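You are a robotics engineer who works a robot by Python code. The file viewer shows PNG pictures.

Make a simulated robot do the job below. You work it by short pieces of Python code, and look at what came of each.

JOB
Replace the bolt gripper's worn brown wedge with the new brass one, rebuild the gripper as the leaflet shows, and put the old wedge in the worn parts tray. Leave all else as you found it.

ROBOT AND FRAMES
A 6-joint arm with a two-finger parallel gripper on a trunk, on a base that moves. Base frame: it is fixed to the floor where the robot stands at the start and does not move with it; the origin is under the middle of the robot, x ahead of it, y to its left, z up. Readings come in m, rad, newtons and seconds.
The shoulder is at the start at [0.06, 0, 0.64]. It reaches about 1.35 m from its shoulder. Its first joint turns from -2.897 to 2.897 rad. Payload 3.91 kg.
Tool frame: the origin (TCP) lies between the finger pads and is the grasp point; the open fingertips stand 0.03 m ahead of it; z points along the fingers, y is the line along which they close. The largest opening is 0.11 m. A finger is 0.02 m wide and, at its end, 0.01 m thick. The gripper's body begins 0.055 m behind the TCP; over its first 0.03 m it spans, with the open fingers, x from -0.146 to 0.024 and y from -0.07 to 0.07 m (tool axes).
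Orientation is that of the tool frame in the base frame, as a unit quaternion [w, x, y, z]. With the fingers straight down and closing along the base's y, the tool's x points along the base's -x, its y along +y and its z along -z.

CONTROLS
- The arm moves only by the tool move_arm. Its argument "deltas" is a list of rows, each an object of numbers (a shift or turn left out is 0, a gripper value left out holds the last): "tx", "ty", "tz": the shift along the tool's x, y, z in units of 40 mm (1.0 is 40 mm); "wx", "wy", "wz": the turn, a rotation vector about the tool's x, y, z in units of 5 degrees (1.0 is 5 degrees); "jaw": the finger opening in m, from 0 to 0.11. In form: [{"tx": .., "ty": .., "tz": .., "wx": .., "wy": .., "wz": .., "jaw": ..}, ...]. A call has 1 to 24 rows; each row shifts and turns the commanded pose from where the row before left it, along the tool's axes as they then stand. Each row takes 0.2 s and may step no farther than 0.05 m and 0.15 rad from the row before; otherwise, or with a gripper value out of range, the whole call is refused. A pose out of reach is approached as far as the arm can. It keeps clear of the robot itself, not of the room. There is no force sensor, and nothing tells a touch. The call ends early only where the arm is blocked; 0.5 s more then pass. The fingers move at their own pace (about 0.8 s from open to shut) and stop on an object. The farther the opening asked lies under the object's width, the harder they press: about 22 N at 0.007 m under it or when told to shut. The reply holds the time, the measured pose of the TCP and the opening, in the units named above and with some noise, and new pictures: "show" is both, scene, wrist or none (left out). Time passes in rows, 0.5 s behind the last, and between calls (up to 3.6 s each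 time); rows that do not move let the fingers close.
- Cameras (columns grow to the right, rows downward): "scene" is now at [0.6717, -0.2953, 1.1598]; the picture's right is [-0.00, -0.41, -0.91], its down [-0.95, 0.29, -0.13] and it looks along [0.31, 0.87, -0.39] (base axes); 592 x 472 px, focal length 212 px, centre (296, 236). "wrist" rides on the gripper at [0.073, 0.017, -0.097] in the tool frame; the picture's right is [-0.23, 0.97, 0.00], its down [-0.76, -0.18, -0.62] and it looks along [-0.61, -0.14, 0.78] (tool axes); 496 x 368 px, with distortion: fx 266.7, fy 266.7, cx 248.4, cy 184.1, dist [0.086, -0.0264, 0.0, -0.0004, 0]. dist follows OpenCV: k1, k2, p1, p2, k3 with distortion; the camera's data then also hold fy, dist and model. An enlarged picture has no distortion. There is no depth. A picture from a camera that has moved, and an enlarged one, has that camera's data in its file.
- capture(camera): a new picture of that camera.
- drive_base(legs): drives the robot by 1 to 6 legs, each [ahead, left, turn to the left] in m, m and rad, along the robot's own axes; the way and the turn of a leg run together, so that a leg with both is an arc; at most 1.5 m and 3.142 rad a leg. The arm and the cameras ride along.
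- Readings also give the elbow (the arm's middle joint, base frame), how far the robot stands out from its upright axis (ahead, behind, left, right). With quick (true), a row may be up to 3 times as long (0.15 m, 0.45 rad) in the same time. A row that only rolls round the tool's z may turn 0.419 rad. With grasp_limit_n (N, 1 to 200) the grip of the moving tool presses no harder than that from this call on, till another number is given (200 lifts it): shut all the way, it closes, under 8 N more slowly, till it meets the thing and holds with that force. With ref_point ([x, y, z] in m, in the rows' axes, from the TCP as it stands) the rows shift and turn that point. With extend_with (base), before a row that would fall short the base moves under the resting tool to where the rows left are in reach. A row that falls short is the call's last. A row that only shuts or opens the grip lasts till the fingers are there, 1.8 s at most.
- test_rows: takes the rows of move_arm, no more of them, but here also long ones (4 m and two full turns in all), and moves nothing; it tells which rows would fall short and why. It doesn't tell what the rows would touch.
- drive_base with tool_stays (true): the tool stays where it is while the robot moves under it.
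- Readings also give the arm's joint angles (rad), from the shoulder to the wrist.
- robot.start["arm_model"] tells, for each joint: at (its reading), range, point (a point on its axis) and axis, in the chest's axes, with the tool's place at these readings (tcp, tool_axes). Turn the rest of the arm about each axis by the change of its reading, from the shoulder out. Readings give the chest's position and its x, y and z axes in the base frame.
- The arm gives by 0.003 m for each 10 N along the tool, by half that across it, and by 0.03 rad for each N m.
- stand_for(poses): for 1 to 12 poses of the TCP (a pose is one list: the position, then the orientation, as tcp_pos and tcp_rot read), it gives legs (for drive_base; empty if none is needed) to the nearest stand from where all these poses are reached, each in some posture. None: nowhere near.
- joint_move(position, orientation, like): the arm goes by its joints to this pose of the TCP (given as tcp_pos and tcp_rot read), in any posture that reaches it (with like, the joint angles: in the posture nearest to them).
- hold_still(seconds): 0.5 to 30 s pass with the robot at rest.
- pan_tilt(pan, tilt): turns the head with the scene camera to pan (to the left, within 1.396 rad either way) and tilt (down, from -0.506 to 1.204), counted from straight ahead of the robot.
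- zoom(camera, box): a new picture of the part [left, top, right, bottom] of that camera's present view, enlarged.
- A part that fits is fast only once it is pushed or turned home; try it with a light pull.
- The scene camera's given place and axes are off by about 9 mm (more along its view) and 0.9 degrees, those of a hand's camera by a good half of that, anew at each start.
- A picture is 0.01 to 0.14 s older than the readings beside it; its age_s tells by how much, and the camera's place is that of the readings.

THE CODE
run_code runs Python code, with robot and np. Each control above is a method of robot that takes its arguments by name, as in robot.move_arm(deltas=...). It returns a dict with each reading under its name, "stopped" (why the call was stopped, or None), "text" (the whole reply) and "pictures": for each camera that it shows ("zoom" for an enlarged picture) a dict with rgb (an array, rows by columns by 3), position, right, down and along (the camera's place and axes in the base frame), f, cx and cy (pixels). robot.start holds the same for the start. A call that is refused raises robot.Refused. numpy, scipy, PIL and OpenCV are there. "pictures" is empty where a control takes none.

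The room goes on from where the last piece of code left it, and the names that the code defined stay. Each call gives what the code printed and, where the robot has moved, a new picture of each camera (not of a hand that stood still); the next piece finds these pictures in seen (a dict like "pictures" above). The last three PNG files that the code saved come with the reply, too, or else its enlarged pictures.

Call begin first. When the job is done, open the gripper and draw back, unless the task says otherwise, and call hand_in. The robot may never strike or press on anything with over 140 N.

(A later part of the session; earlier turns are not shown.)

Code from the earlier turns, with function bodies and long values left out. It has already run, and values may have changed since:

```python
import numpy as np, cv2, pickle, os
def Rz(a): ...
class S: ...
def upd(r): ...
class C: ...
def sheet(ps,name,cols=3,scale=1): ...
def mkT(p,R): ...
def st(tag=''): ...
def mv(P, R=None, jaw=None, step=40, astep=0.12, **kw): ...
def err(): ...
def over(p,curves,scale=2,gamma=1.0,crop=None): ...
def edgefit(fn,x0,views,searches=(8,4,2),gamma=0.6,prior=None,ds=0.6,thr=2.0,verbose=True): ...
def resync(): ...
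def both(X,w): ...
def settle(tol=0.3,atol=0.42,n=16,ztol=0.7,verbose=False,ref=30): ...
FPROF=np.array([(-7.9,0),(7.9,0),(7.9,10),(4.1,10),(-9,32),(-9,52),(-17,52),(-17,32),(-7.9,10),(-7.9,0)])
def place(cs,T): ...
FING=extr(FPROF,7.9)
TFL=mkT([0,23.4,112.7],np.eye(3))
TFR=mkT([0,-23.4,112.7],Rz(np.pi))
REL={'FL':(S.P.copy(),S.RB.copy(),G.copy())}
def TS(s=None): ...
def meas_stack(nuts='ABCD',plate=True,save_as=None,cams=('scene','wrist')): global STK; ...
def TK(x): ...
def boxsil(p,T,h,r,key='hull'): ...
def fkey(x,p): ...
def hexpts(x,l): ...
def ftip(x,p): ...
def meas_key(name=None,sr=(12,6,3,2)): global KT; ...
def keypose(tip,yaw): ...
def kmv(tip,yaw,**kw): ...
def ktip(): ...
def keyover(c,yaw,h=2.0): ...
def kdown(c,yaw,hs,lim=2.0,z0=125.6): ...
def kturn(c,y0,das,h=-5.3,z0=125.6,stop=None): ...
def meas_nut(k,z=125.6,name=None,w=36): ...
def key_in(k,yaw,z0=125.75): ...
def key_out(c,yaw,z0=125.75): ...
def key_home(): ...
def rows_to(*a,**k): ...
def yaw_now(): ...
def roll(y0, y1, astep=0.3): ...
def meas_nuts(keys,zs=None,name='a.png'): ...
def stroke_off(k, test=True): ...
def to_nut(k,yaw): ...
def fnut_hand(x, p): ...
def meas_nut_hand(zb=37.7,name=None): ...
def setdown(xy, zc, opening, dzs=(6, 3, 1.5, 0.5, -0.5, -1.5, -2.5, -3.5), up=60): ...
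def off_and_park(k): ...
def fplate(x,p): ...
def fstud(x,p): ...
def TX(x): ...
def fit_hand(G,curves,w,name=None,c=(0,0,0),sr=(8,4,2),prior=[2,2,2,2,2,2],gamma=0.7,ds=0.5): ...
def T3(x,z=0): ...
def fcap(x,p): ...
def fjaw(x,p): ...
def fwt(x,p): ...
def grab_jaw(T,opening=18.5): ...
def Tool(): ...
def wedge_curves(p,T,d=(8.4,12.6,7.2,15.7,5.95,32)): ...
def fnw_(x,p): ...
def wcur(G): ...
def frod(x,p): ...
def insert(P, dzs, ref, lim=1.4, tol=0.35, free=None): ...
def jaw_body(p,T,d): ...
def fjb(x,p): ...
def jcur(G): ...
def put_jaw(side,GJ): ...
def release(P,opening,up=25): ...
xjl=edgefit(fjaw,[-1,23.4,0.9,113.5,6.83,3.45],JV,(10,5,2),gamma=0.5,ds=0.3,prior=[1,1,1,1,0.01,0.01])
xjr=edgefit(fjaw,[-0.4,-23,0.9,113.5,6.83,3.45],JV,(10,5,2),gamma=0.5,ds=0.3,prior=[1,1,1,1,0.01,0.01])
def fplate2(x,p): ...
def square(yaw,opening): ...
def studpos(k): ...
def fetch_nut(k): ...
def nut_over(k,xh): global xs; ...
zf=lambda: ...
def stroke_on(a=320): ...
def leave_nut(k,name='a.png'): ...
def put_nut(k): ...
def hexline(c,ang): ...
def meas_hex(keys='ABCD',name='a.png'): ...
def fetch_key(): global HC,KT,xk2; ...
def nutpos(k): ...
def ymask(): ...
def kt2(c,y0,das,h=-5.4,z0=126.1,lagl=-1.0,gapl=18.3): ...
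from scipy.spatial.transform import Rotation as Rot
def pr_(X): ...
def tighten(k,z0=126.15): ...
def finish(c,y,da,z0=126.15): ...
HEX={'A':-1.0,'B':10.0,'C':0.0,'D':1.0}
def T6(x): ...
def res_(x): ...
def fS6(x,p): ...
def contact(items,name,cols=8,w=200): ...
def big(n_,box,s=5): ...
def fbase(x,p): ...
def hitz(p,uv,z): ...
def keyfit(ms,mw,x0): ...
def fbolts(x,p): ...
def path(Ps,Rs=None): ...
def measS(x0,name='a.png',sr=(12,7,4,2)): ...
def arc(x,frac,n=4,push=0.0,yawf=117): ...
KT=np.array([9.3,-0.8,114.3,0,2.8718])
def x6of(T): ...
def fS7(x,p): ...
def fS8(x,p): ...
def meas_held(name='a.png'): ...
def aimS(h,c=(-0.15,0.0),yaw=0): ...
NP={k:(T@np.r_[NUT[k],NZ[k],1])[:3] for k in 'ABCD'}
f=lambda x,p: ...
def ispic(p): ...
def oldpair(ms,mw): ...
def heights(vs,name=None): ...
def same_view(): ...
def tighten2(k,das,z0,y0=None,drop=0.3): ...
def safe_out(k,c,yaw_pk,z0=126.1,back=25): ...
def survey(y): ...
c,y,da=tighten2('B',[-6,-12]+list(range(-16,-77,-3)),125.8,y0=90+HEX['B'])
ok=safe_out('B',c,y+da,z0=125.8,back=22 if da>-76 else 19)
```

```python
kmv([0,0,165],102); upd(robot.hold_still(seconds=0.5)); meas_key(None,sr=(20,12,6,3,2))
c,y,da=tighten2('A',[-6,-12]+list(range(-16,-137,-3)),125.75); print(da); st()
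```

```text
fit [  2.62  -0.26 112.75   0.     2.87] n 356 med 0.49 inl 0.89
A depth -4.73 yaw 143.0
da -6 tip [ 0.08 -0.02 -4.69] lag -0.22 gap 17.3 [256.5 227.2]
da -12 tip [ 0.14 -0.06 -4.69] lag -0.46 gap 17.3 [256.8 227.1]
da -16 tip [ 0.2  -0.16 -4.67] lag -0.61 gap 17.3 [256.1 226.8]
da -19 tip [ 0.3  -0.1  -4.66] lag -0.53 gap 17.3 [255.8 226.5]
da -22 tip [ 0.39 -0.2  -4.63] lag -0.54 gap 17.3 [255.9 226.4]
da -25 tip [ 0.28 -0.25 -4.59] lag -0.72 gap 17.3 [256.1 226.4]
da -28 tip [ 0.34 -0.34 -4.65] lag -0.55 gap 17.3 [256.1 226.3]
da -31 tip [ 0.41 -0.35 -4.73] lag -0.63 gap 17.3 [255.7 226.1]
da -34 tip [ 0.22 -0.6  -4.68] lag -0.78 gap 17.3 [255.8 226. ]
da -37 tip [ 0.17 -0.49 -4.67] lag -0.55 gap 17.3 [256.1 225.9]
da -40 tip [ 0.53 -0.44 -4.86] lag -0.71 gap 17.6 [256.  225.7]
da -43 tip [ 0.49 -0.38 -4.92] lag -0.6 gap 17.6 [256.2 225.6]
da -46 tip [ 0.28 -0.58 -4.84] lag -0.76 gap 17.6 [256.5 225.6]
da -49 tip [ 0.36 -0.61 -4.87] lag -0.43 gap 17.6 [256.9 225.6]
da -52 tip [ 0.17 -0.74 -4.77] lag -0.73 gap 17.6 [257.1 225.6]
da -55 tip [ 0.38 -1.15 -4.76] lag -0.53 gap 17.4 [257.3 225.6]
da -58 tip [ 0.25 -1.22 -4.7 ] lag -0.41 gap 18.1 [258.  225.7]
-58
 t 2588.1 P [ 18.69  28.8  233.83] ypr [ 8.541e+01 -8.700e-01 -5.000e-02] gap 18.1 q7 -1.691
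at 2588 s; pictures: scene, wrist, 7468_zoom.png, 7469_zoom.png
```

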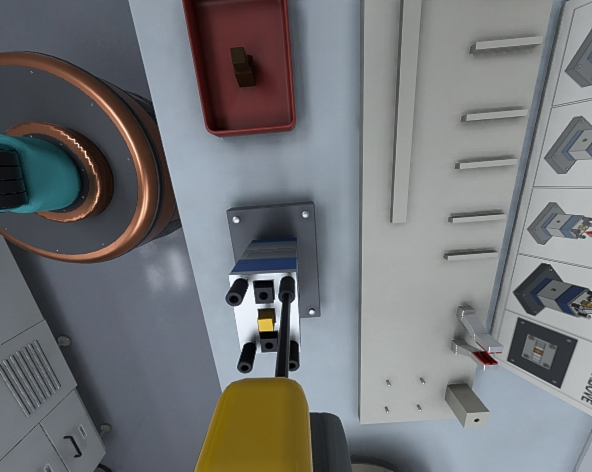

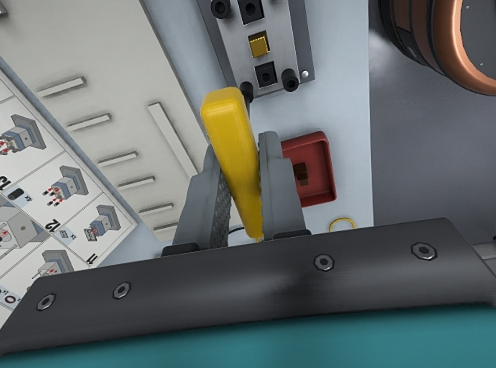

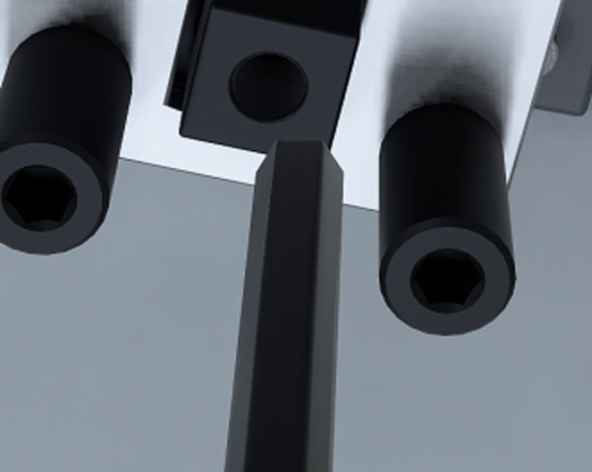

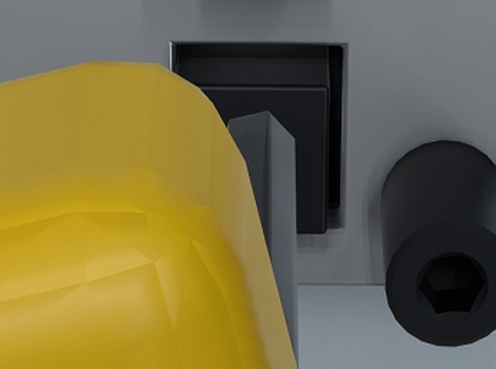

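```python
BL=np.array([[-150,250.2],[-126,252],[-105,254.2],[-90,256],[-72,256.2],[-54,258.8],[-42,261],[-30,262.8],[-15,264],[0,264.8],[15,265],[30,264.8],[45,264.3],[60,263.5],[75,262.6],[90,261.4],[105,260],[120,258.5],[134,257.3],[142,256.6],[170,254]])
def go_on(c,y,das,z0,lim=-7,gl=18.45):
    for da in das:
        kmv([*c,z0-5.5],y+da,astep=0.13); upd(robot.move_arm(deltas=[{}])); t=ktip(); e,a=err(); a=np.degrees(a)
        tw=ymask()[0]-np.interp(y+da,*BL.T)
        print('da',da,'tip',np.round(t-[*c,z0],2),'lag',np.round(a[2],2),'gap',round(S.gap*1000,2),'tw',round(tw,1))
        if a[2]<-1.3 or S.gap*1000>gl or tw<lim: break
    return da
da=go_on(c,y,list(range(-61,-150,-3)),125.75); meas_nuts('A'); st()
```

```text
da -61 tip [ 0.35 -0.63 -4.83] lag -0.29 gap 17.5 tw -3.4
da -64 tip [-0.24 -0.67 -4.78] lag -0.11 gap 17.5 tw -2.8
da -67 tip [-0.32 -1.08 -4.84] lag -0.02 gap 17.5 tw -2.0
da -70 tip [-0.41 -1.34 -4.89] lag 0.09 gap 17.5 tw -0.8
da -73 tip [-0.58 -1.35 -4.86] lag 0.43 gap 17.5 tw -0.1
da -76 tip [-1.09 -1.03 -5.01] lag 0.37 gap 17.5 tw 0.3
da -79 tip [-1.06 -0.96 -5.17] lag 0.32 gap 17.5 tw 0.6
da -82 tip [-1.06 -0.91 -5.15] lag -0.09 gap 17.5 tw 0.6
da -85 tip [-1.15 -0.87 -5.7 ] lag -0.01 gap 17.5 tw 0.6
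da -88 tip [-1.24 -0.82 -5.8 ] lag 0.04 gap 17.5 tw 0.5
da -91 tip [-1.18 -0.82 -5.76] lag -0.09 gap 17.5 tw 0.5
da -94 tip [-1.28 -0.9  -5.74] lag -0.08 gap 17.5 tw 0.4
da -97 tip [-1.01 -0.9  -5.78] lag -0.09 gap 17.5 tw 0.4
da -100 tip [-0.95 -0.93 -5.67] lag 0.11 gap 17.5 tw 0.3
da -103 tip [-0.5  -1.31 -5.65] lag -0.3 gap 17.5 tw -0.4
da -106 tip [-0.48 -1.48 -5.57] lag -0.46 gap 17.5 tw -2.6
da -109 tip [-0.32 -1.43 -5.56] lag -0.48 gap 17.7 tw -4.1
da -112 tip [-0.31 -1.43 -5.53] lag -0.46 gap 17.7 tw -4.4
da -115 tip [ 0.03 -0.93 -5.67] lag -0.64 gap 17.7 tw -4.9
da -118 tip [ 0.13 -0.81 -5.78] lag -0.66 gap 17.7 tw -5.4
da -121 tip [-0.44 -0.81 -5.8 ] lag -0.78 gap 17.7 tw -5.6
da -124 tip [-0.   -0.73 -5.88] lag -0.56 gap 17.8 tw -6.2
da -127 tip [-0.18 -0.59 -6.  ] lag -0.67 gap 17.7 tw -5.1
da -130 tip [-0.84 -0.79 -5.99] lag -0.48 gap 17.7 tw -5.2
da -133 tip [-0.71 -1.12 -6.1 ] lag -0.5 gap 17.7 tw -5.2
da -136 tip [-0.49 -1.16 -6.02] lag -0.16 gap 17.6 tw -3.4
da -139 tip [-0.43 -0.68 -6.07] lag -0.18 gap 17.3 tw -3.1
da -142 tip [-0.4  -0.53 -6.04] lag 0.15 gap 17.3 tw -1.1
da -145 tip [-1.07 -0.49 -5.9 ] lag 0.32 gap 17.3 tw -0.1
da -148 tip [-0.82 -0.3  -5.92] lag 0.31 gap 17.4 tw 0.6
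fit [ 18.13  29.31 125.68] n 402 med 0.72 inl 0.66
 t 2617.9 P [ 17.67  29.17 232.61] ypr [-5.3  -1.47 -0.06] gap 17.4 q7 -0.103
at 2618 s; pictures: scene, wrist, a.png
```

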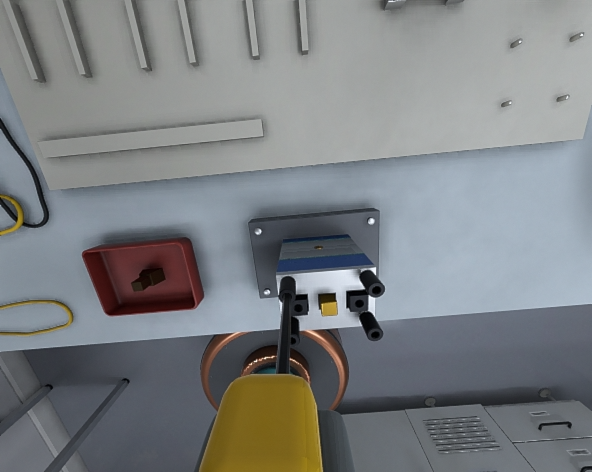

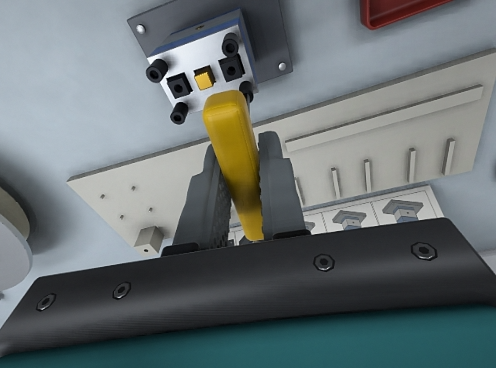

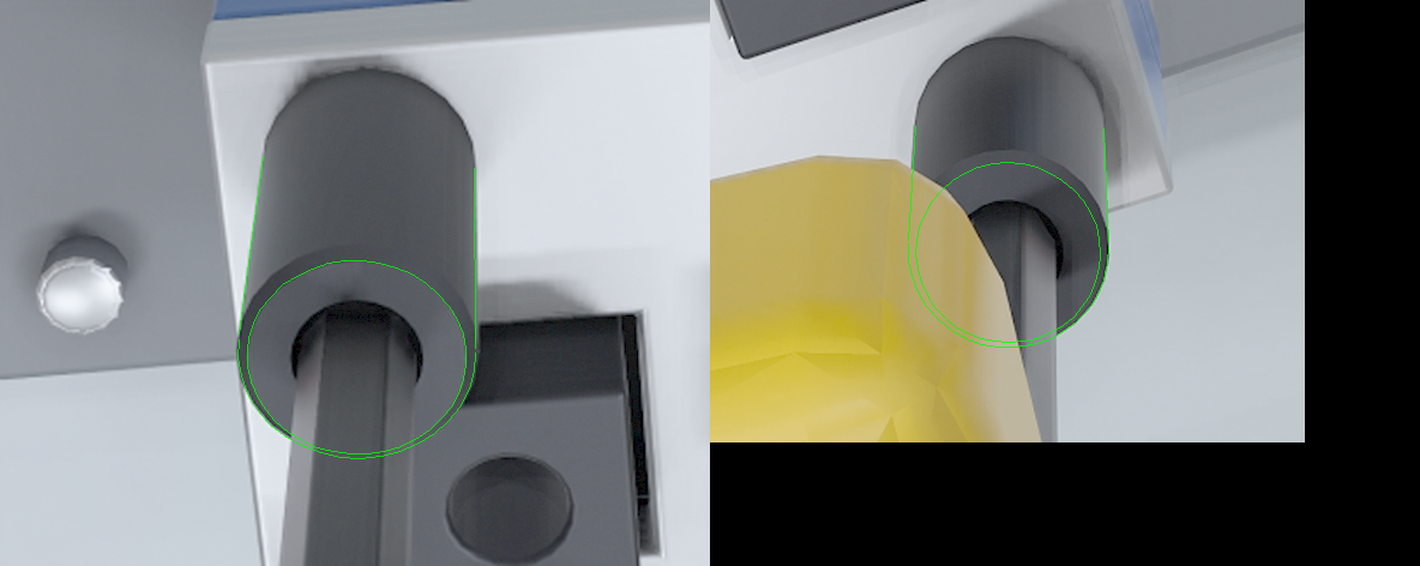

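```python
def out_at(k,c,yaws,z0):
    for yy in yaws:
        kmv([*c,z0-5.3],yy); upd(robot.move_arm(deltas=[{}])); e,a=err(); print(' yaw',yy,'lag',round(np.degrees(a[2]),2),'gap',round(S.gap*1000,1),'tw',round(ymask()[0]-np.interp(yy,*BL.T),1))
    keep=NP[k].copy()
    for h in (-4,-2.5,-1,1,4):
        kmv([*c,z0+h],yy); upd(robot.move_arm(deltas=[{}])); t=ktip(); NP[k]=keep.copy()
        meas_nuts(k,name='a.png' if h==4 else None); zn=NP[k][2]; NP[k]=keep.copy(); print(' h',h,'tip',np.round(t-[*c,z0],2),'nut z',round(zn,2))
        if zn>126.6 or t[2]-z0-h<-2.6:
            print('NUT RISES'); kmv([*c,z0-5.5],yy); return False
    kmv([*c,z0+25],yy); return True
ok=out_at('A',c,[y-156,y-164,y-173,y-168,y-171],125.75)
if ok: survey(y-171)
print(KT); st()
```

```text
yaw -13.0 lag 0.31 gap 17.4 tw 0.8
 yaw -21.0 lag 0.08 gap 17.4 tw 0.8
 yaw -30.0 lag -0.05 gap 17.4 tw 0.6
 yaw -25.0 lag 0.06 gap 17.4 tw 0.5
 yaw -28.0 lag -0.06 gap 17.4 tw 0.5
fit [ 18.63  29.4  125.68] n 450 med 0.59 inl 0.72
 h -4 tip [-0.4  -0.87 -6.15] nut z 125.68
fit [ 18.63  29.32 125.7 ] n 459 med 0.55 inl 0.68
 h -2.5 tip [-0.41 -0.96 -5.57] nut z 125.7
NUT RISES
[ 2.61544668e+00 -2.55822599e-01  1.12753907e+02  1.07307766e-05
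  2.87156827e+00]
 t 2625.7 P [ 18.07  28.71 233.22] ypr [-27.94  -1.6   -0.06] gap 17.4 q7 0.295
at 2626 s; pictures: scene, wrist, 7825_zoom.png, 7830_zoom.png, 7831_zoom.png
```

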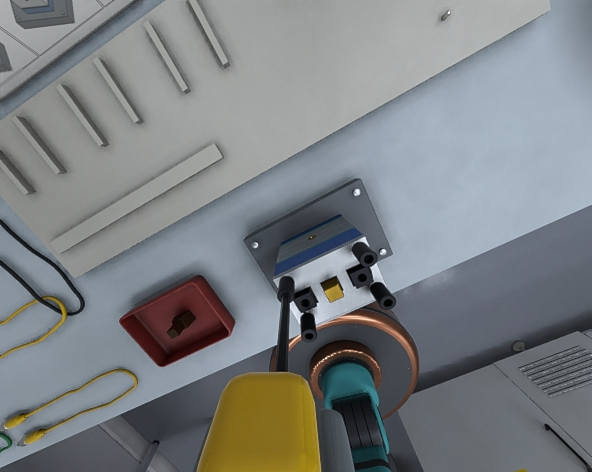

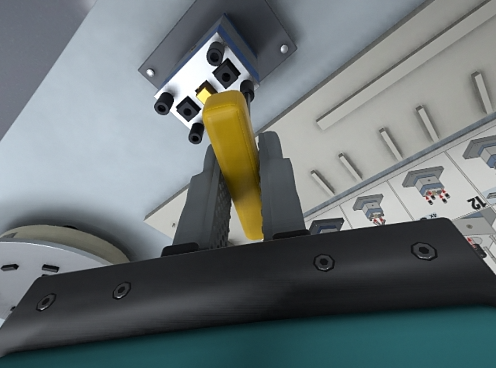

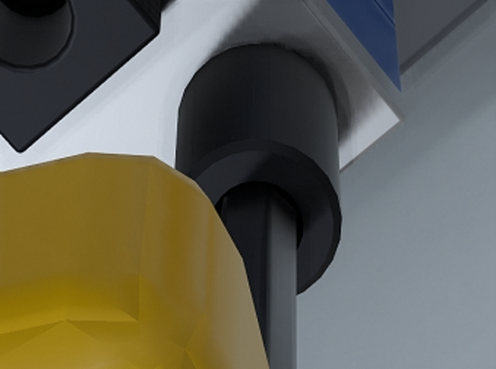

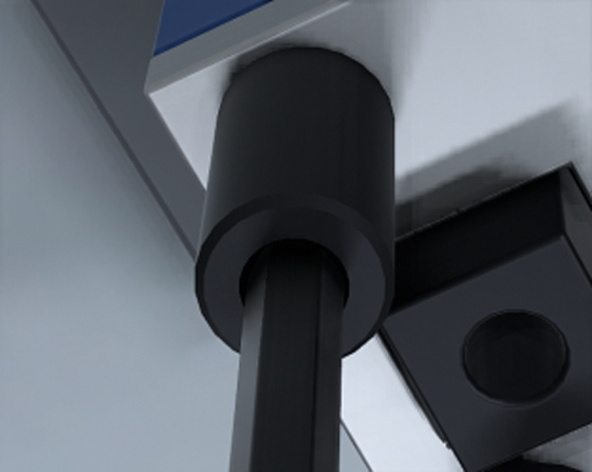

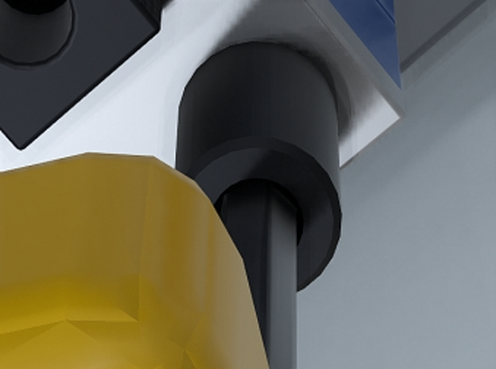

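```python
def wiggle_out(k,c,yc,z0,amp=4):
    keep=NP[k].copy(); s=1
    for h in (-4.5,-3.5,-2.7,-2,-1.3,-0.6,0.2,1,2,3,5):
        t=ktip(); C.off[:2]+=0.6*np.clip(np.array(c)-t[:2],-1,1)
        kmv([*c,z0+h],yc+amp); kmv([*c,z0+h],yc-amp); kmv([*c,z0+h],yc); t=ktip(); NP[k]=keep.copy()
        x=edgefit(f,keep,both(keep-[0,0,6],36),(16,8,4,2),ds=0.3,gamma=0.5,verbose=False)
        print(' h',h,'tip',np.round(t-[*c,z0],2),'nut',np.round(x,2))
        if x[2]>126.7:
            print('NUT RISES'); kmv([*c,z0-5.5],yc); return False
    kmv([*c,z0+25],yc); return True
NP['A']=np.array([18.65,29.3,125.7])
ok=wiggle_out('A',NP['A'][:2].copy(),y-171,125.75)
if ok: survey(y-171)
print(KT); st()
```

```text
h -4.5 tip [-0.13 -0.89 -6.21] nut [ 18.68  29.35 125.72]
 h -3.5 tip [-0.03 -0.46 -4.78] nut [ 18.72  29.39 125.63]
 h -2.7 tip [-0.02 -0.33 -3.63] nut [ 18.71  29.4  125.65]
 h -2 tip [-0.02 -0.14 -3.5 ] nut [ 18.67  29.45 125.72]
 h -1.3 tip [-0.14 -0.06 -2.37] nut [ 18.67  29.43 125.68]
 h -0.6 tip [-0.47  0.31 -1.75] nut [ 18.66  29.36 125.62]
 h 0.2 tip [-0.54  1.03 -1.04] nut [ 18.69  29.41 125.64]
 h 1 tip [-0.11 -0.91 -0.74] nut [ 18.65  29.35 125.72]
 h 2 tip [-1.04 -0.18  1.47] nut [ 18.62  29.45 125.63]
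 h 3 tip [0.78 0.76 2.1 ] nut [ 18.75  29.39 125.7 ]
 h 5 tip [ 0.57 -0.5   4.03] nut [ 18.67  29.42 125.64]
fit [2.6700e+00 1.1000e-01 1.1104e+02 0.0000e+00 2.8700e+00] n 346 med 0.26 inl 0.94
fit [ 18.66  29.42 125.7 ] n 520 med 0.5 inl 0.76
fit [ 17.4  -30.51 125.78] n 543 med 0.4 inl 0.77
fit [-18.54 -29.75 125.82] n 578 med 0.53 inl 0.76
fit [-17.29  30.17 125.77] n 537 med 0.64 inl 0.75
{'A': 8.0, 'B': 11.0, 'C': 16.0, 'D': 3.0}
[2.67413297e+00 1.05807677e-01 1.11039986e+02 1.11710729e-05
 2.87156321e+00]
 t 2659.1 P [ -0.64   0.69 277.59] ypr [29.75 -1.33 -0.2 ] gap 17.4 q7 -0.766
at 2659 s; pictures: scene, wrist, c.png
```

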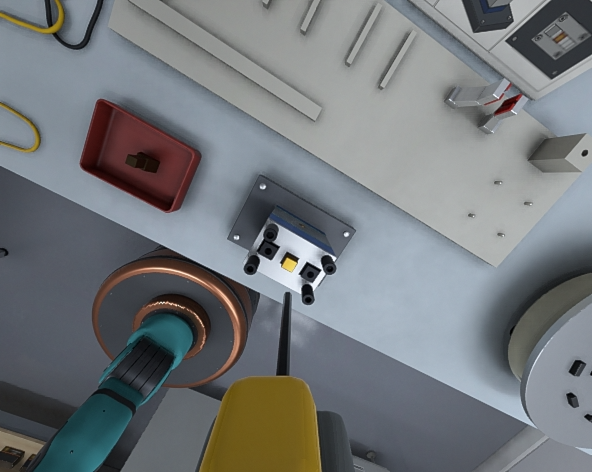

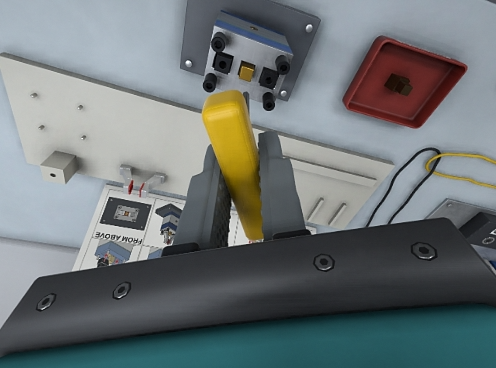

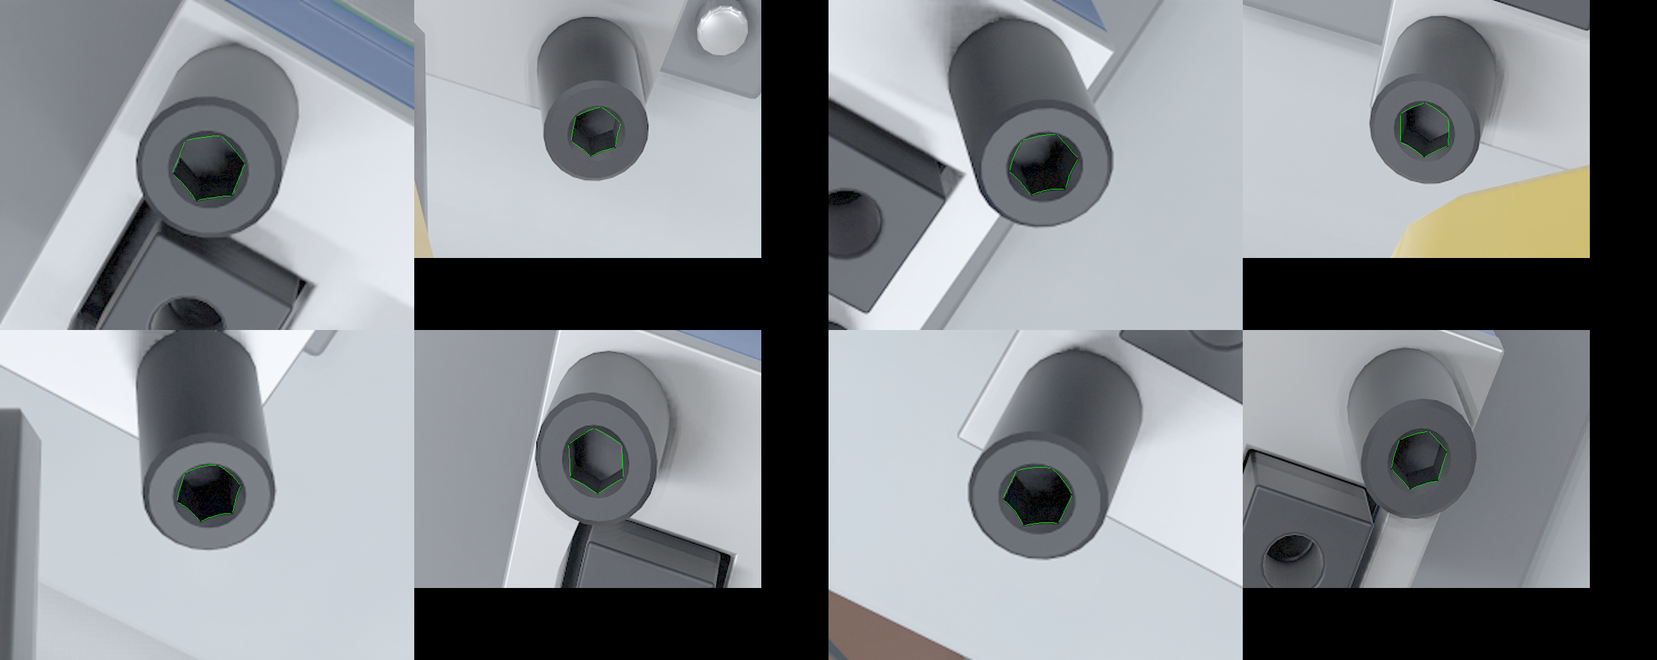

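```python
HC=KT[:3]-105.1*(KT[:3]-np.array([0.2,-0.1,KT[2]-105.1]))/np.linalg.norm(KT[:3]-np.array([0.2,-0.1,KT[2]-105.1])); print(HC)
y0=90+HEX['C']; kmv([0,0,165],y0,astep=0.14)
c,y,d=key_in('C',y0,125.8)
if d<-4:
    def go_on(c,y,das,z0,lim=-7,gl=18.45,h=-5.2):
        for da in das:
            kmv([*c,z0+h],y+da,astep=0.13); upd(robot.move_arm(deltas=[{}])); t=ktip(); e,a=err(); a=np.degrees(a)
            C.off[:2]+=0.3*np.clip(np.array(c)-t[:2],-0.6,0.6)
            tw=ymask()[0]-np.interp(y+da,*BL.T)
            print('da',da,'tip',np.round(t-[*c,z0],2),'lag',np.round(a[2],2),'gap',round(S.gap*1000,2),'tw',round(tw,1))
            if a[2]<-1.3 or S.gap*1000>gl or tw<lim: break
        return da
    da=go_on(c,y,[0,-6,-12]+list(range(-16,-110,-3)),125.8,lim=-4.5,gl=18.2)
st()
```

```text
[ 0.20069    -0.0999426   5.96929705]
C depth -4.85 yaw 106.0
da 0 tip [ 0.09 -0.17 -4.87] lag -0.14 gap 17.4 tw -0.7
da -6 tip [-0.05 -0.07 -4.9 ] lag 0.06 gap 17.4 tw -0.7
da -12 tip [-0.29 -0.08 -4.81] lag -0.47 gap 17.4 tw -1.2
da -16 tip [-0.37 -0.41 -4.79] lag -0.3 gap 17.4 tw -2.8
da -19 tip [-0.31 -0.   -4.74] lag -0.49 gap 17.5 tw -3.4
da -22 tip [-0.46 -0.2  -4.63] lag -0.42 gap 17.5 tw -3.8
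da -25 tip [ 0.08 -0.1  -4.74] lag -0.47 gap 17.5 tw -4.1
da -28 tip [-0.19 -0.48 -4.7 ] lag -0.57 gap 17.5 tw -4.4
da -31 tip [-0.27 -0.17 -4.65] lag -0.3 gap 17.5 tw -4.5
da -34 tip [-0.03  0.48 -4.51] lag -0.28 gap 17.5 tw -4.5
da -37 tip [ 0.21 -0.07 -4.61] lag -0.29 gap 17.5 tw -4.7
 t 2694.8 P [-18.6  -29.66 232.26] ypr [69.3  -1.35 -0.21] gap 17.5 q7 -1.515
at 2695 s; pictures: scene, wrist
```

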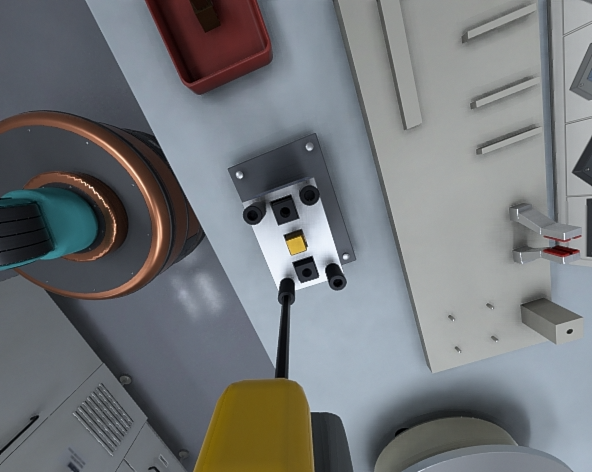

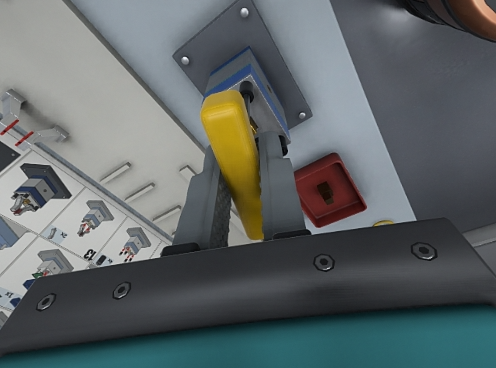

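```python
for b in (6,12,17,20): kmv([*c,125.8-5.0],y+da+b)
ok=wiggle_out('C',c,y+da+20,125.8)
if ok: survey(y+da+20); same_view()
print(KT); st()
```

```text
h -4.5 tip [ 0.18 -0.39 -3.9 ] nut [-18.86 -30.19 124.98]
 h -3.5 tip [-0.12 -0.03 -3.31] nut [-18.73 -29.66 125.78]
 h -2.7 tip [ 0.3  -0.08 -2.56] nut [-18.81 -30.17 124.92]
 h -2 tip [ 0.28 -0.14 -2.64] nut [-18.81 -30.14 124.92]
 h -1.3 tip [ 0.16  0.11 -1.15] nut [-18.81 -30.09 125.02]
 h -0.6 tip [ 0.07  0.12 -0.66] nut [-18.78 -30.15 124.93]
 h 0.2 tip [-0.28  0.76  0.28] nut [-18.73 -30.25 124.86]
 h 1 tip [-0.69  0.11  0.69] nut [-18.78 -30.15 124.87]
 h 2 tip [ 0.15 -0.46  2.12] nut [-18.83 -30.18 124.9 ]
 h 3 tip [ 0.62 -0.04  3.95] nut [-18.78 -30.13 124.89]
 h 5 tip [0.23 0.57 4.7 ] nut [-18.76 -30.24 124.9 ]
fit [  2.53   0.34 111.09   0.     2.87] n 358 med 0.24 inl 0.98
fit [ 18.73  29.51 125.67] n 524 med 0.5 inl 0.85
fit [ 17.28 -30.44 125.73] n 544 med 0.41 inl 0.78
fit [-18.66 -29.56 125.76] n 577 med 0.57 inl 0.74
fit [-17.21  30.37 125.72] n 540 med 0.65 inl 0.74
{'A': 8.0, 'B': 10.0, 'C': -4.0, 'D': 3.0}
nuts [125.77 124.58 125.81 125.82] plate [ -0.65   0.65  -1.46 105.54]
nuts [125.77 124.73 125.81 125.82] plate [ -0.64   0.65  -1.43 105.56]
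[2.53053171e+00 3.39145450e-01 1.11085321e+02 1.14452331e-05
 2.87158291e+00]
 t 2731.9 P [  0.88   1.48 280.77] ypr [-0.04 -0.26 -0.25] gap 17.4 q7 -0.241
at 2732 s; pictures: scene, wrist, c.png, a.png
```

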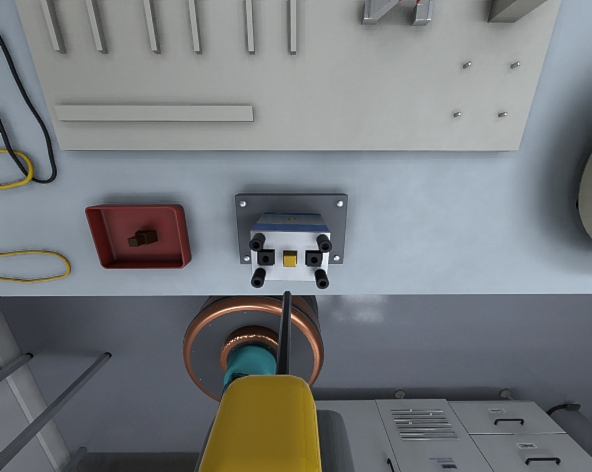

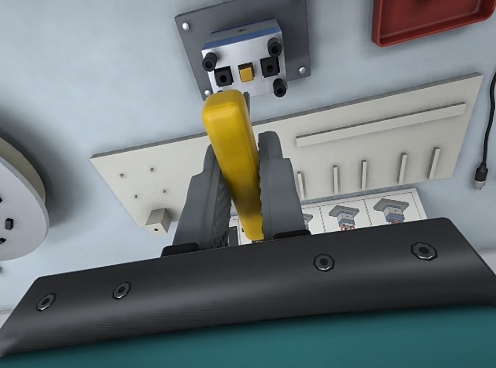

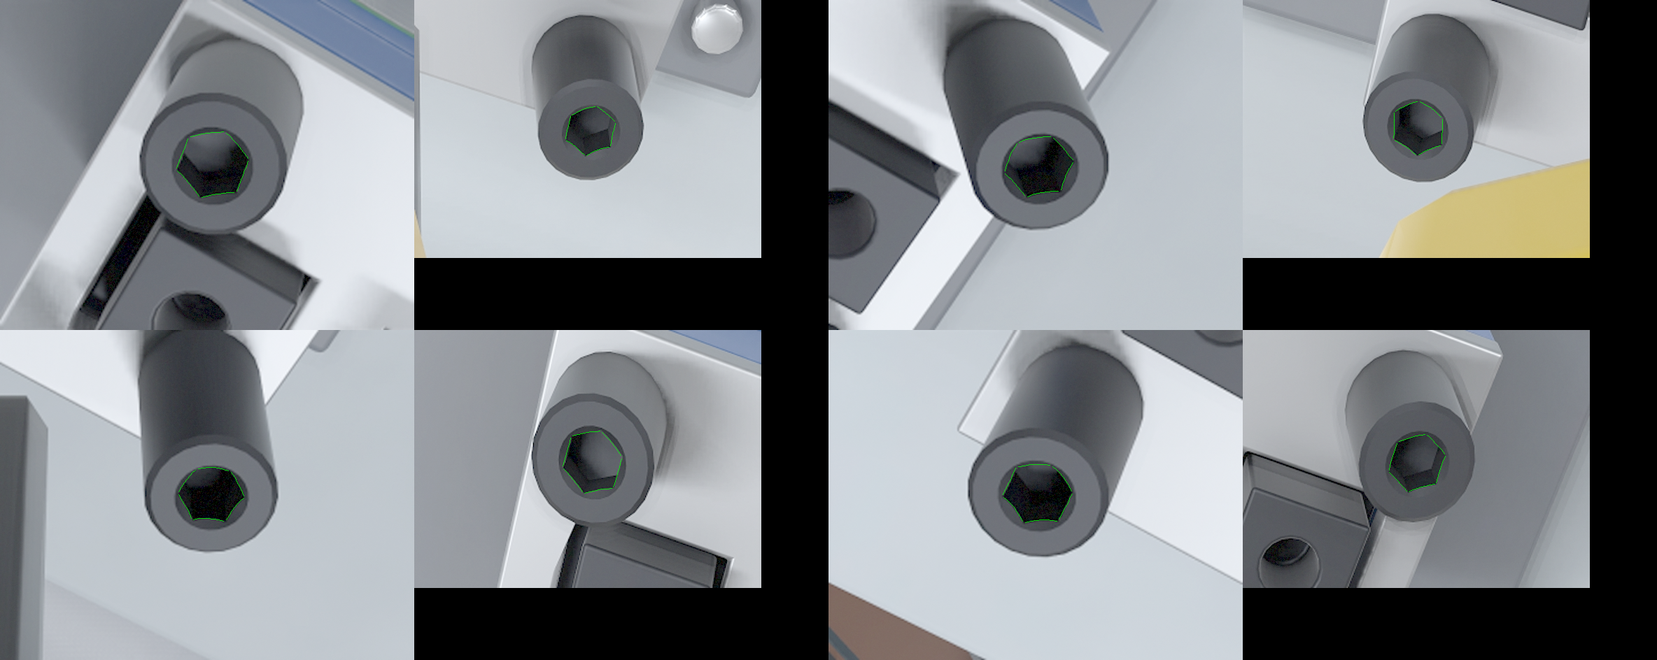

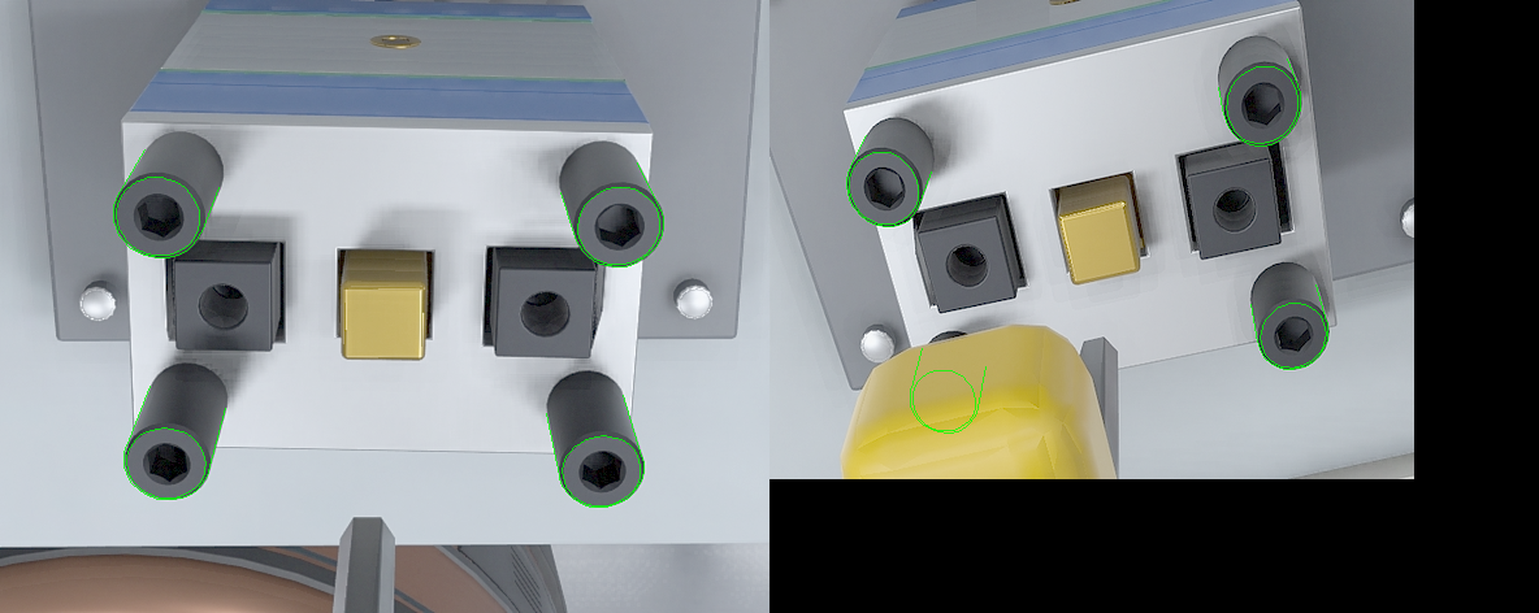

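```python
resync(); kmv([0,0,170],45)
print(key_home()); st()
vs=both([250,-230,80],200); sheet([p['rgb'] for p in vs],'a.png',2,1.2)
```

```text
fit [  2.51   0.38 111.03   0.     2.87] n 357 med 0.47 inl 0.92
h 0 tip [-0.8  -0.29 -0.  ] ang [-0.07  0.02 -0.01]
h -3 tip [-0.84 -0.35 -2.71] ang [-0.07  0.05 -0.01]
h -6 tip [-0.29 -0.64 -5.9 ] ang [-0.06  0.   -0.01]
h -12 tip [ -0.33  -0.84 -12.19] ang [-0.06  0.01 -0.01]
h -20 tip [ -0.46  -0.91 -20.7 ] ang [-0.06  0.   -0.01]
h -28 tip [ -0.51  -0.29 -28.79] ang [-0.06  0.   -0.01]
h -34 tip [ -0.64  -0.24 -35.2 ] ang [-0.07 -0.01 -0.01]
h -37 tip [ -0.7   -0.34 -38.29] ang [-0.05  0.02 -0.01]
h -39 tip [ -0.09  -0.36 -39.09] ang [-0.06  0.06 -0.02]
h -40 tip [ -0.15  -0.41 -39.1 ] ang [-0.07  0.08 -0.01]
h -41 tip [ -0.13  -0.43 -39.18] ang [-0.05  0.13 -0.01]
True
 t 2767.2 P [ 251.43 -231.67  211.26] ypr [90.04 -0.26  0.12] gap 40.4 q7 -1.988
at 2767 s; pictures: scene, wrist, a.png
```

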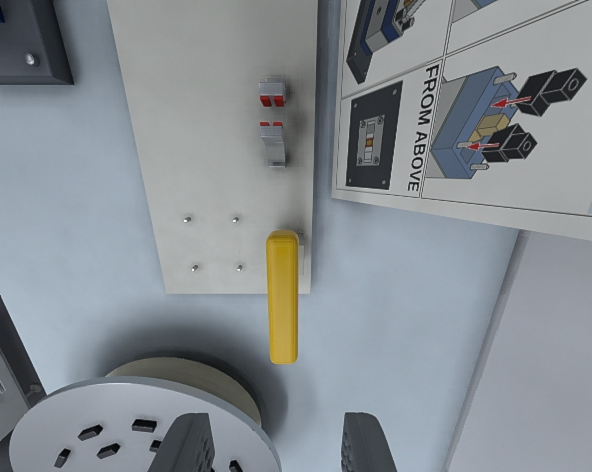

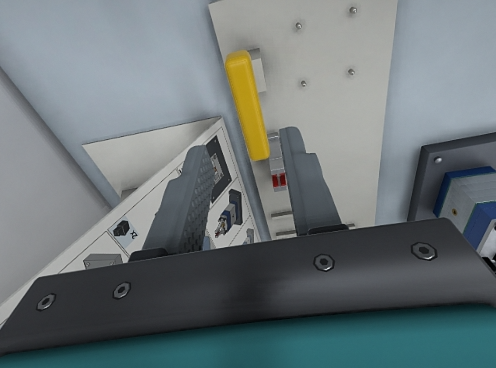

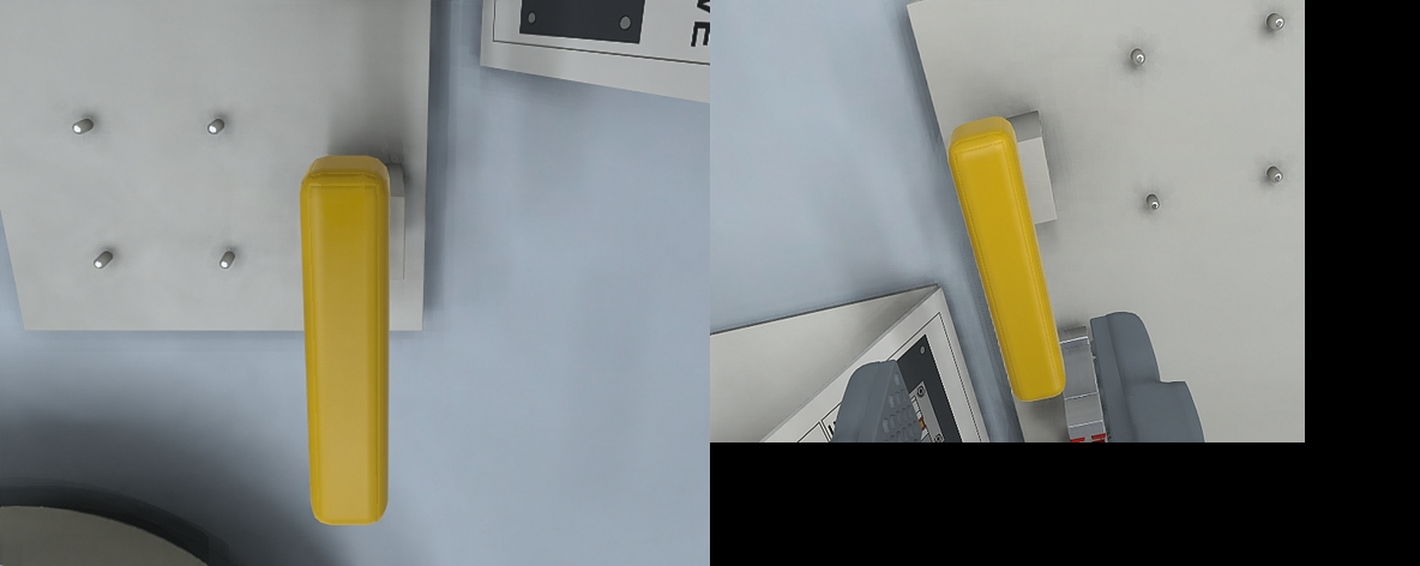

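```python
print(FPROF,len(FING),[np.round(np.array(c_)[[0,-1]],1).tolist() for c_ in FING][:40])
print({k:[np.round(a,2) for a in v] for k,v in REL.items() if k in('FL','FR')}); print(xjl,xjr,TFL,TFR)
mv([225,-125,190],90); settle(1.0,atol=0.6); upd(robot.hold_still(seconds=0.5)); FV=list(both([240,-112,35],110))
mv([185,-100,170],135); upd(robot.hold_still(seconds=0.5)); FV+=list(both([240,-112,35],110))
TL0=mkT([240.04,-84.97,9.26],np.eye(3)); TR0=mkT([240.04,-140.03,9.26],Rz(np.pi))
sheet([over(p,place(FING,TL0)+place(FING,TR0),1,0.7) for p in FV],'a.png',2,1.2)
```

```text
[[ -7.9   0. ]
 [  7.9   0. ]
 [  7.9  10. ]
 [  4.1  10. ]
 [ -9.   32. ]
 [ -9.   52. ]
 [-17.   52. ]
 [-17.   32. ]
 [ -7.9  10. ]
 [ -7.9   0. ]] 11 [[[7.9, -7.9, 0.0], [7.9, -7.9, 0.0]], [[-7.9, -7.9, 0.0], [-7.9, -7.9, 0.0]], [[-7.9, -7.9, 0.0], [7.9, -7.9, 0.0]], [[-7.9, 7.9, 0.0], [7.9, 7.9, 0.0]], [[-7.9, 7.9, 10.0], [7.9, 7.9, 10.0]], [[-7.9, 4.1, 10.0], [7.9, 4.1, 10.0]], [[-7.9, -9.0, 32.0], [7.9, -9.0, 32.0]], [[-7.9, -9.0, 52.0], [7.9, -9.0, 52.0]], [[-7.9, -17.0, 52.0], [7.9, -17.0, 52.0]], [[-7.9, -17.0, 32.0], [7.9, -17.0, 32.0]], [[-7.9, -7.9, 10.0], [7.9, -7.9, 10.0]]]
{'FL': [array([240.55, -94.46,  58.61]), array([[ 0., -1., -0.],
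       [-1., -0.,  0.],
       [-0.,  0., -1.]]), array([[ 0.000e+00, -1.000e+00, -0.000e+00, -9.370e+00],
       [-1.000e+00, -0.000e+00,  0.000e+00,  2.000e-02],
       [-0.000e+00,  0.000e+00, -1.000e+00,  4.935e+01],
       [ 0.000e+00,  0.000e+00,  0.000e+00,  1.000e+00]])], 'FR': [array([ 239.66, -130.68,   58.29]), array([[ 0., -1., -0.],
       [-1., -0.,  0.],
       [-0.,  0., -1.]]), array([[-0.  ,  1.  , -0.  ,  9.27],
       [ 1.  ,  0.  ,  0.  , -0.05],
       [ 0.  , -0.  , -1.  , 49.09],
       [ 0.  ,  0.  ,  0.  ,  1.  ]])]}
[ -0.94972028  23.98023782   0.85541304 113.46529017   6.83195039
   3.42219338] [ -0.4619388  -22.63409363   0.8202799  113.43435023   6.80364065
   3.45332791] [[  1.    0.    0.    0. ]
 [  0.    1.    0.   23.4]
 [  0.    0.    1.  112.7]
 [  0.    0.    0.    1. ]] [[-1.0000000e+00 -1.2246468e-16  0.0000000e+00  0.0000000e+00]
 [ 1.2246468e-16 -1.0000000e+00  0.0000000e+00 -2.3400000e+01]
 [ 0.0000000e+00  0.0000000e+00  1.0000000e+00  1.1270000e+02]
 [ 0.0000000e+00  0.0000000e+00  0.0000000e+00  1.0000000e+00]]
at 2772 s; pictures: scene, wrist, a.png
```

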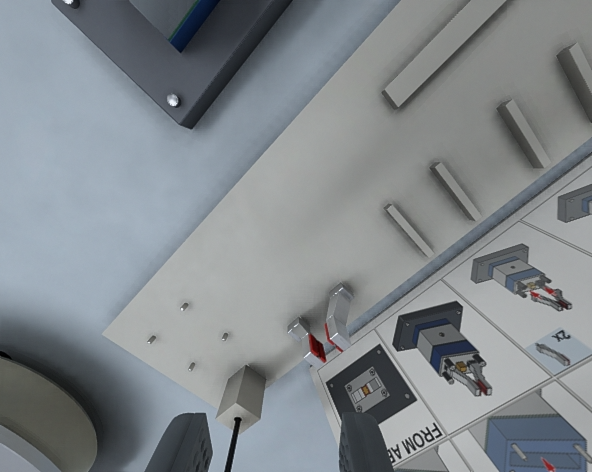

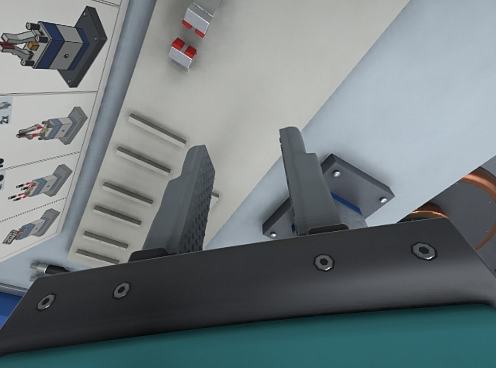

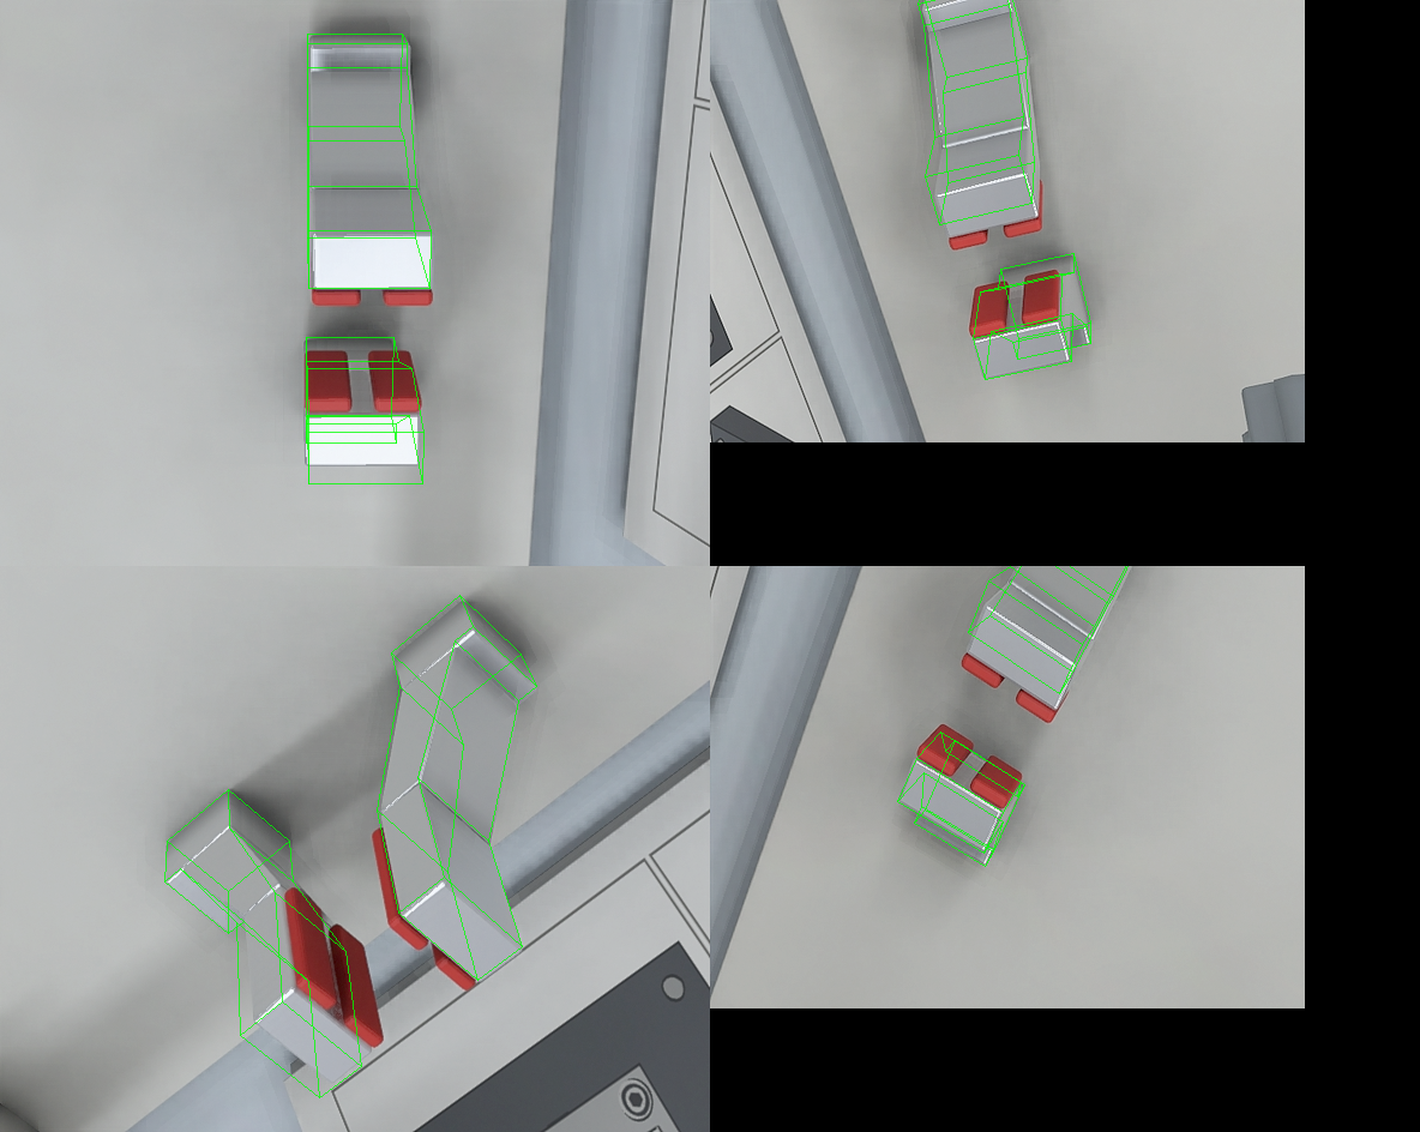

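```python
def prism_quads(prof,x0,x1):
    Q=[np.array([[x0,*prof[i]],[x1,*prof[i]],[x1,*prof[i+1]],[x0,*prof[i+1]]]) for i in range(len(prof)-1)]
    return Q
from matplotlib.path import Path as _P
```

```text
Traceback (most recent call last):
  File "code146", line 4, in <module>
    from matplotlib.path import Path as _P
ModuleNotFoundError: No module named 'matplotlib'
at 2772 s; pictures: none, as the robot has not moved
```

```python
def inside(Q,prof,hw,x0=0):
    cnt=np.array(prof[:-1],np.float32); ok=np.abs(Q[:,0]-x0)<hw-0.15
    out=np.zeros(len(Q),bool)
    for i in np.nonzero(ok)[0]: out[i]=cv2.pointPolygonTest(cnt,(float(Q[i,1]),float(Q[i,2])),True)>0.15
    return out
PADP=np.array([[-17,33],[-17,51.5],[-19.3,51.5],[-19.3,33],[-17,33]],float)
def vis_segments(p,T,prof=FPROF,hw=7.9,extra=None,n=10):
    cam=np.linalg.inv(T)@np.r_[p['position'],1]; cam=cam[:3]; out=[]
    E=[(np.r_[s*hw,prof[i]],np.r_[s*hw,prof[i+1]]) for s in(1,-1) for i in range(len(prof)-1)]+[(np.r_[-hw,prof[i]],np.r_[hw,prof[i]]) for i in range(len(prof)-1)]
    for ei,(a,b) in enumerate(E):
        ts=np.linspace(0.08,0.92,n); ok=[]
        for t in ts:
            q=a+(b-a)*t; d=cam-q; d/=np.linalg.norm(d); Q=q+d*np.arange(0.6,70,0.6)[:,None]
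            hid=inside(Q,prof,hw).any() or inside(Q,PADP,8.0).any()
            if not hid and extra is not None: hid=extra(Q@T[:3,:3].T+T[:3,3])
            ok.append(not hid)
        i=0
        while i<n:
            if ok[i]:
                j=i
                while j+1<n and ok[j+1]: j+=1
                if j-i>=2: out.append((ei,ts[i],ts[j]))
                i=j+1
            else: i+=1
    return out
def segs(V_,prof=FPROF,hw=7.9):
    E=[(np.r_[s*hw,prof[i]],np.r_[s*hw,prof[i+1]]) for s in(1,-1) for i in range(len(prof)-1)]+[(np.r_[-hw,prof[i]],np.r_[hw,prof[i]]) for i in range(len(prof)-1)]
    return [np.array([E[e][0]+(E[e][1]-E[e][0])*t for t in(t0,t1)]) for e,t0,t1 in V_]
def fit_finger(T0,views,sr=(14,8,4,2),extra=None,prior=[1,1,0.5,5,5,5]):
    for it in range(2):
        for p in views: p['vis']=vis_segments(p,T0,extra=extra)
        f_=lambda x,p:place(segs(p['vis']),T0@TX(x))
        x=edgefit(f_,np.zeros(6),views,sr if it==0 else sr[-2:],prior=prior,gamma=0.8,ds=0.5); T0=T0@TX(x)
    return T0,[place(segs(p['vis']),T0) for p in views]
TL1,cl=fit_finger(TL0,FV); TR1,cr=fit_finger(TR0@TX([0,0,0.3,3,0,0]),FV)
for T_ in (TL1,TR1): print(np.round(T_[:3,3],2),np.round(Rot.from_matrix(T_[:3,:3]).as_euler('xyz',degrees=True),2))
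sheet([over(p,a+b,1,0.7) for p,a,b in zip(FV,cl,cr)],'a.png',2,1.3)
```

```text
fit [ 0.47 -0.41  0.14 -0.42 -0.   -0.14] n 1494 med 0.54 inl 0.72
fit [ 0.   -0.   -0.01  0.    0.   -0.01] n 1504 med 0.55 inl 0.71
fit [ 0.39 -0.    0.36  0.29 -0.2   0.98] n 1361 med 0.5 inl 0.78
fit [-0.    0.01  0.    0.01  0.    0.  ] n 1363 med 0.5 inl 0.78
[240.51 -85.38   9.39] [-0.42 -0.   -0.15]
[ 239.65 -140.02    9.92] [   3.3    -0.25 -179.03]
at 2772 s; pictures: a.png
```

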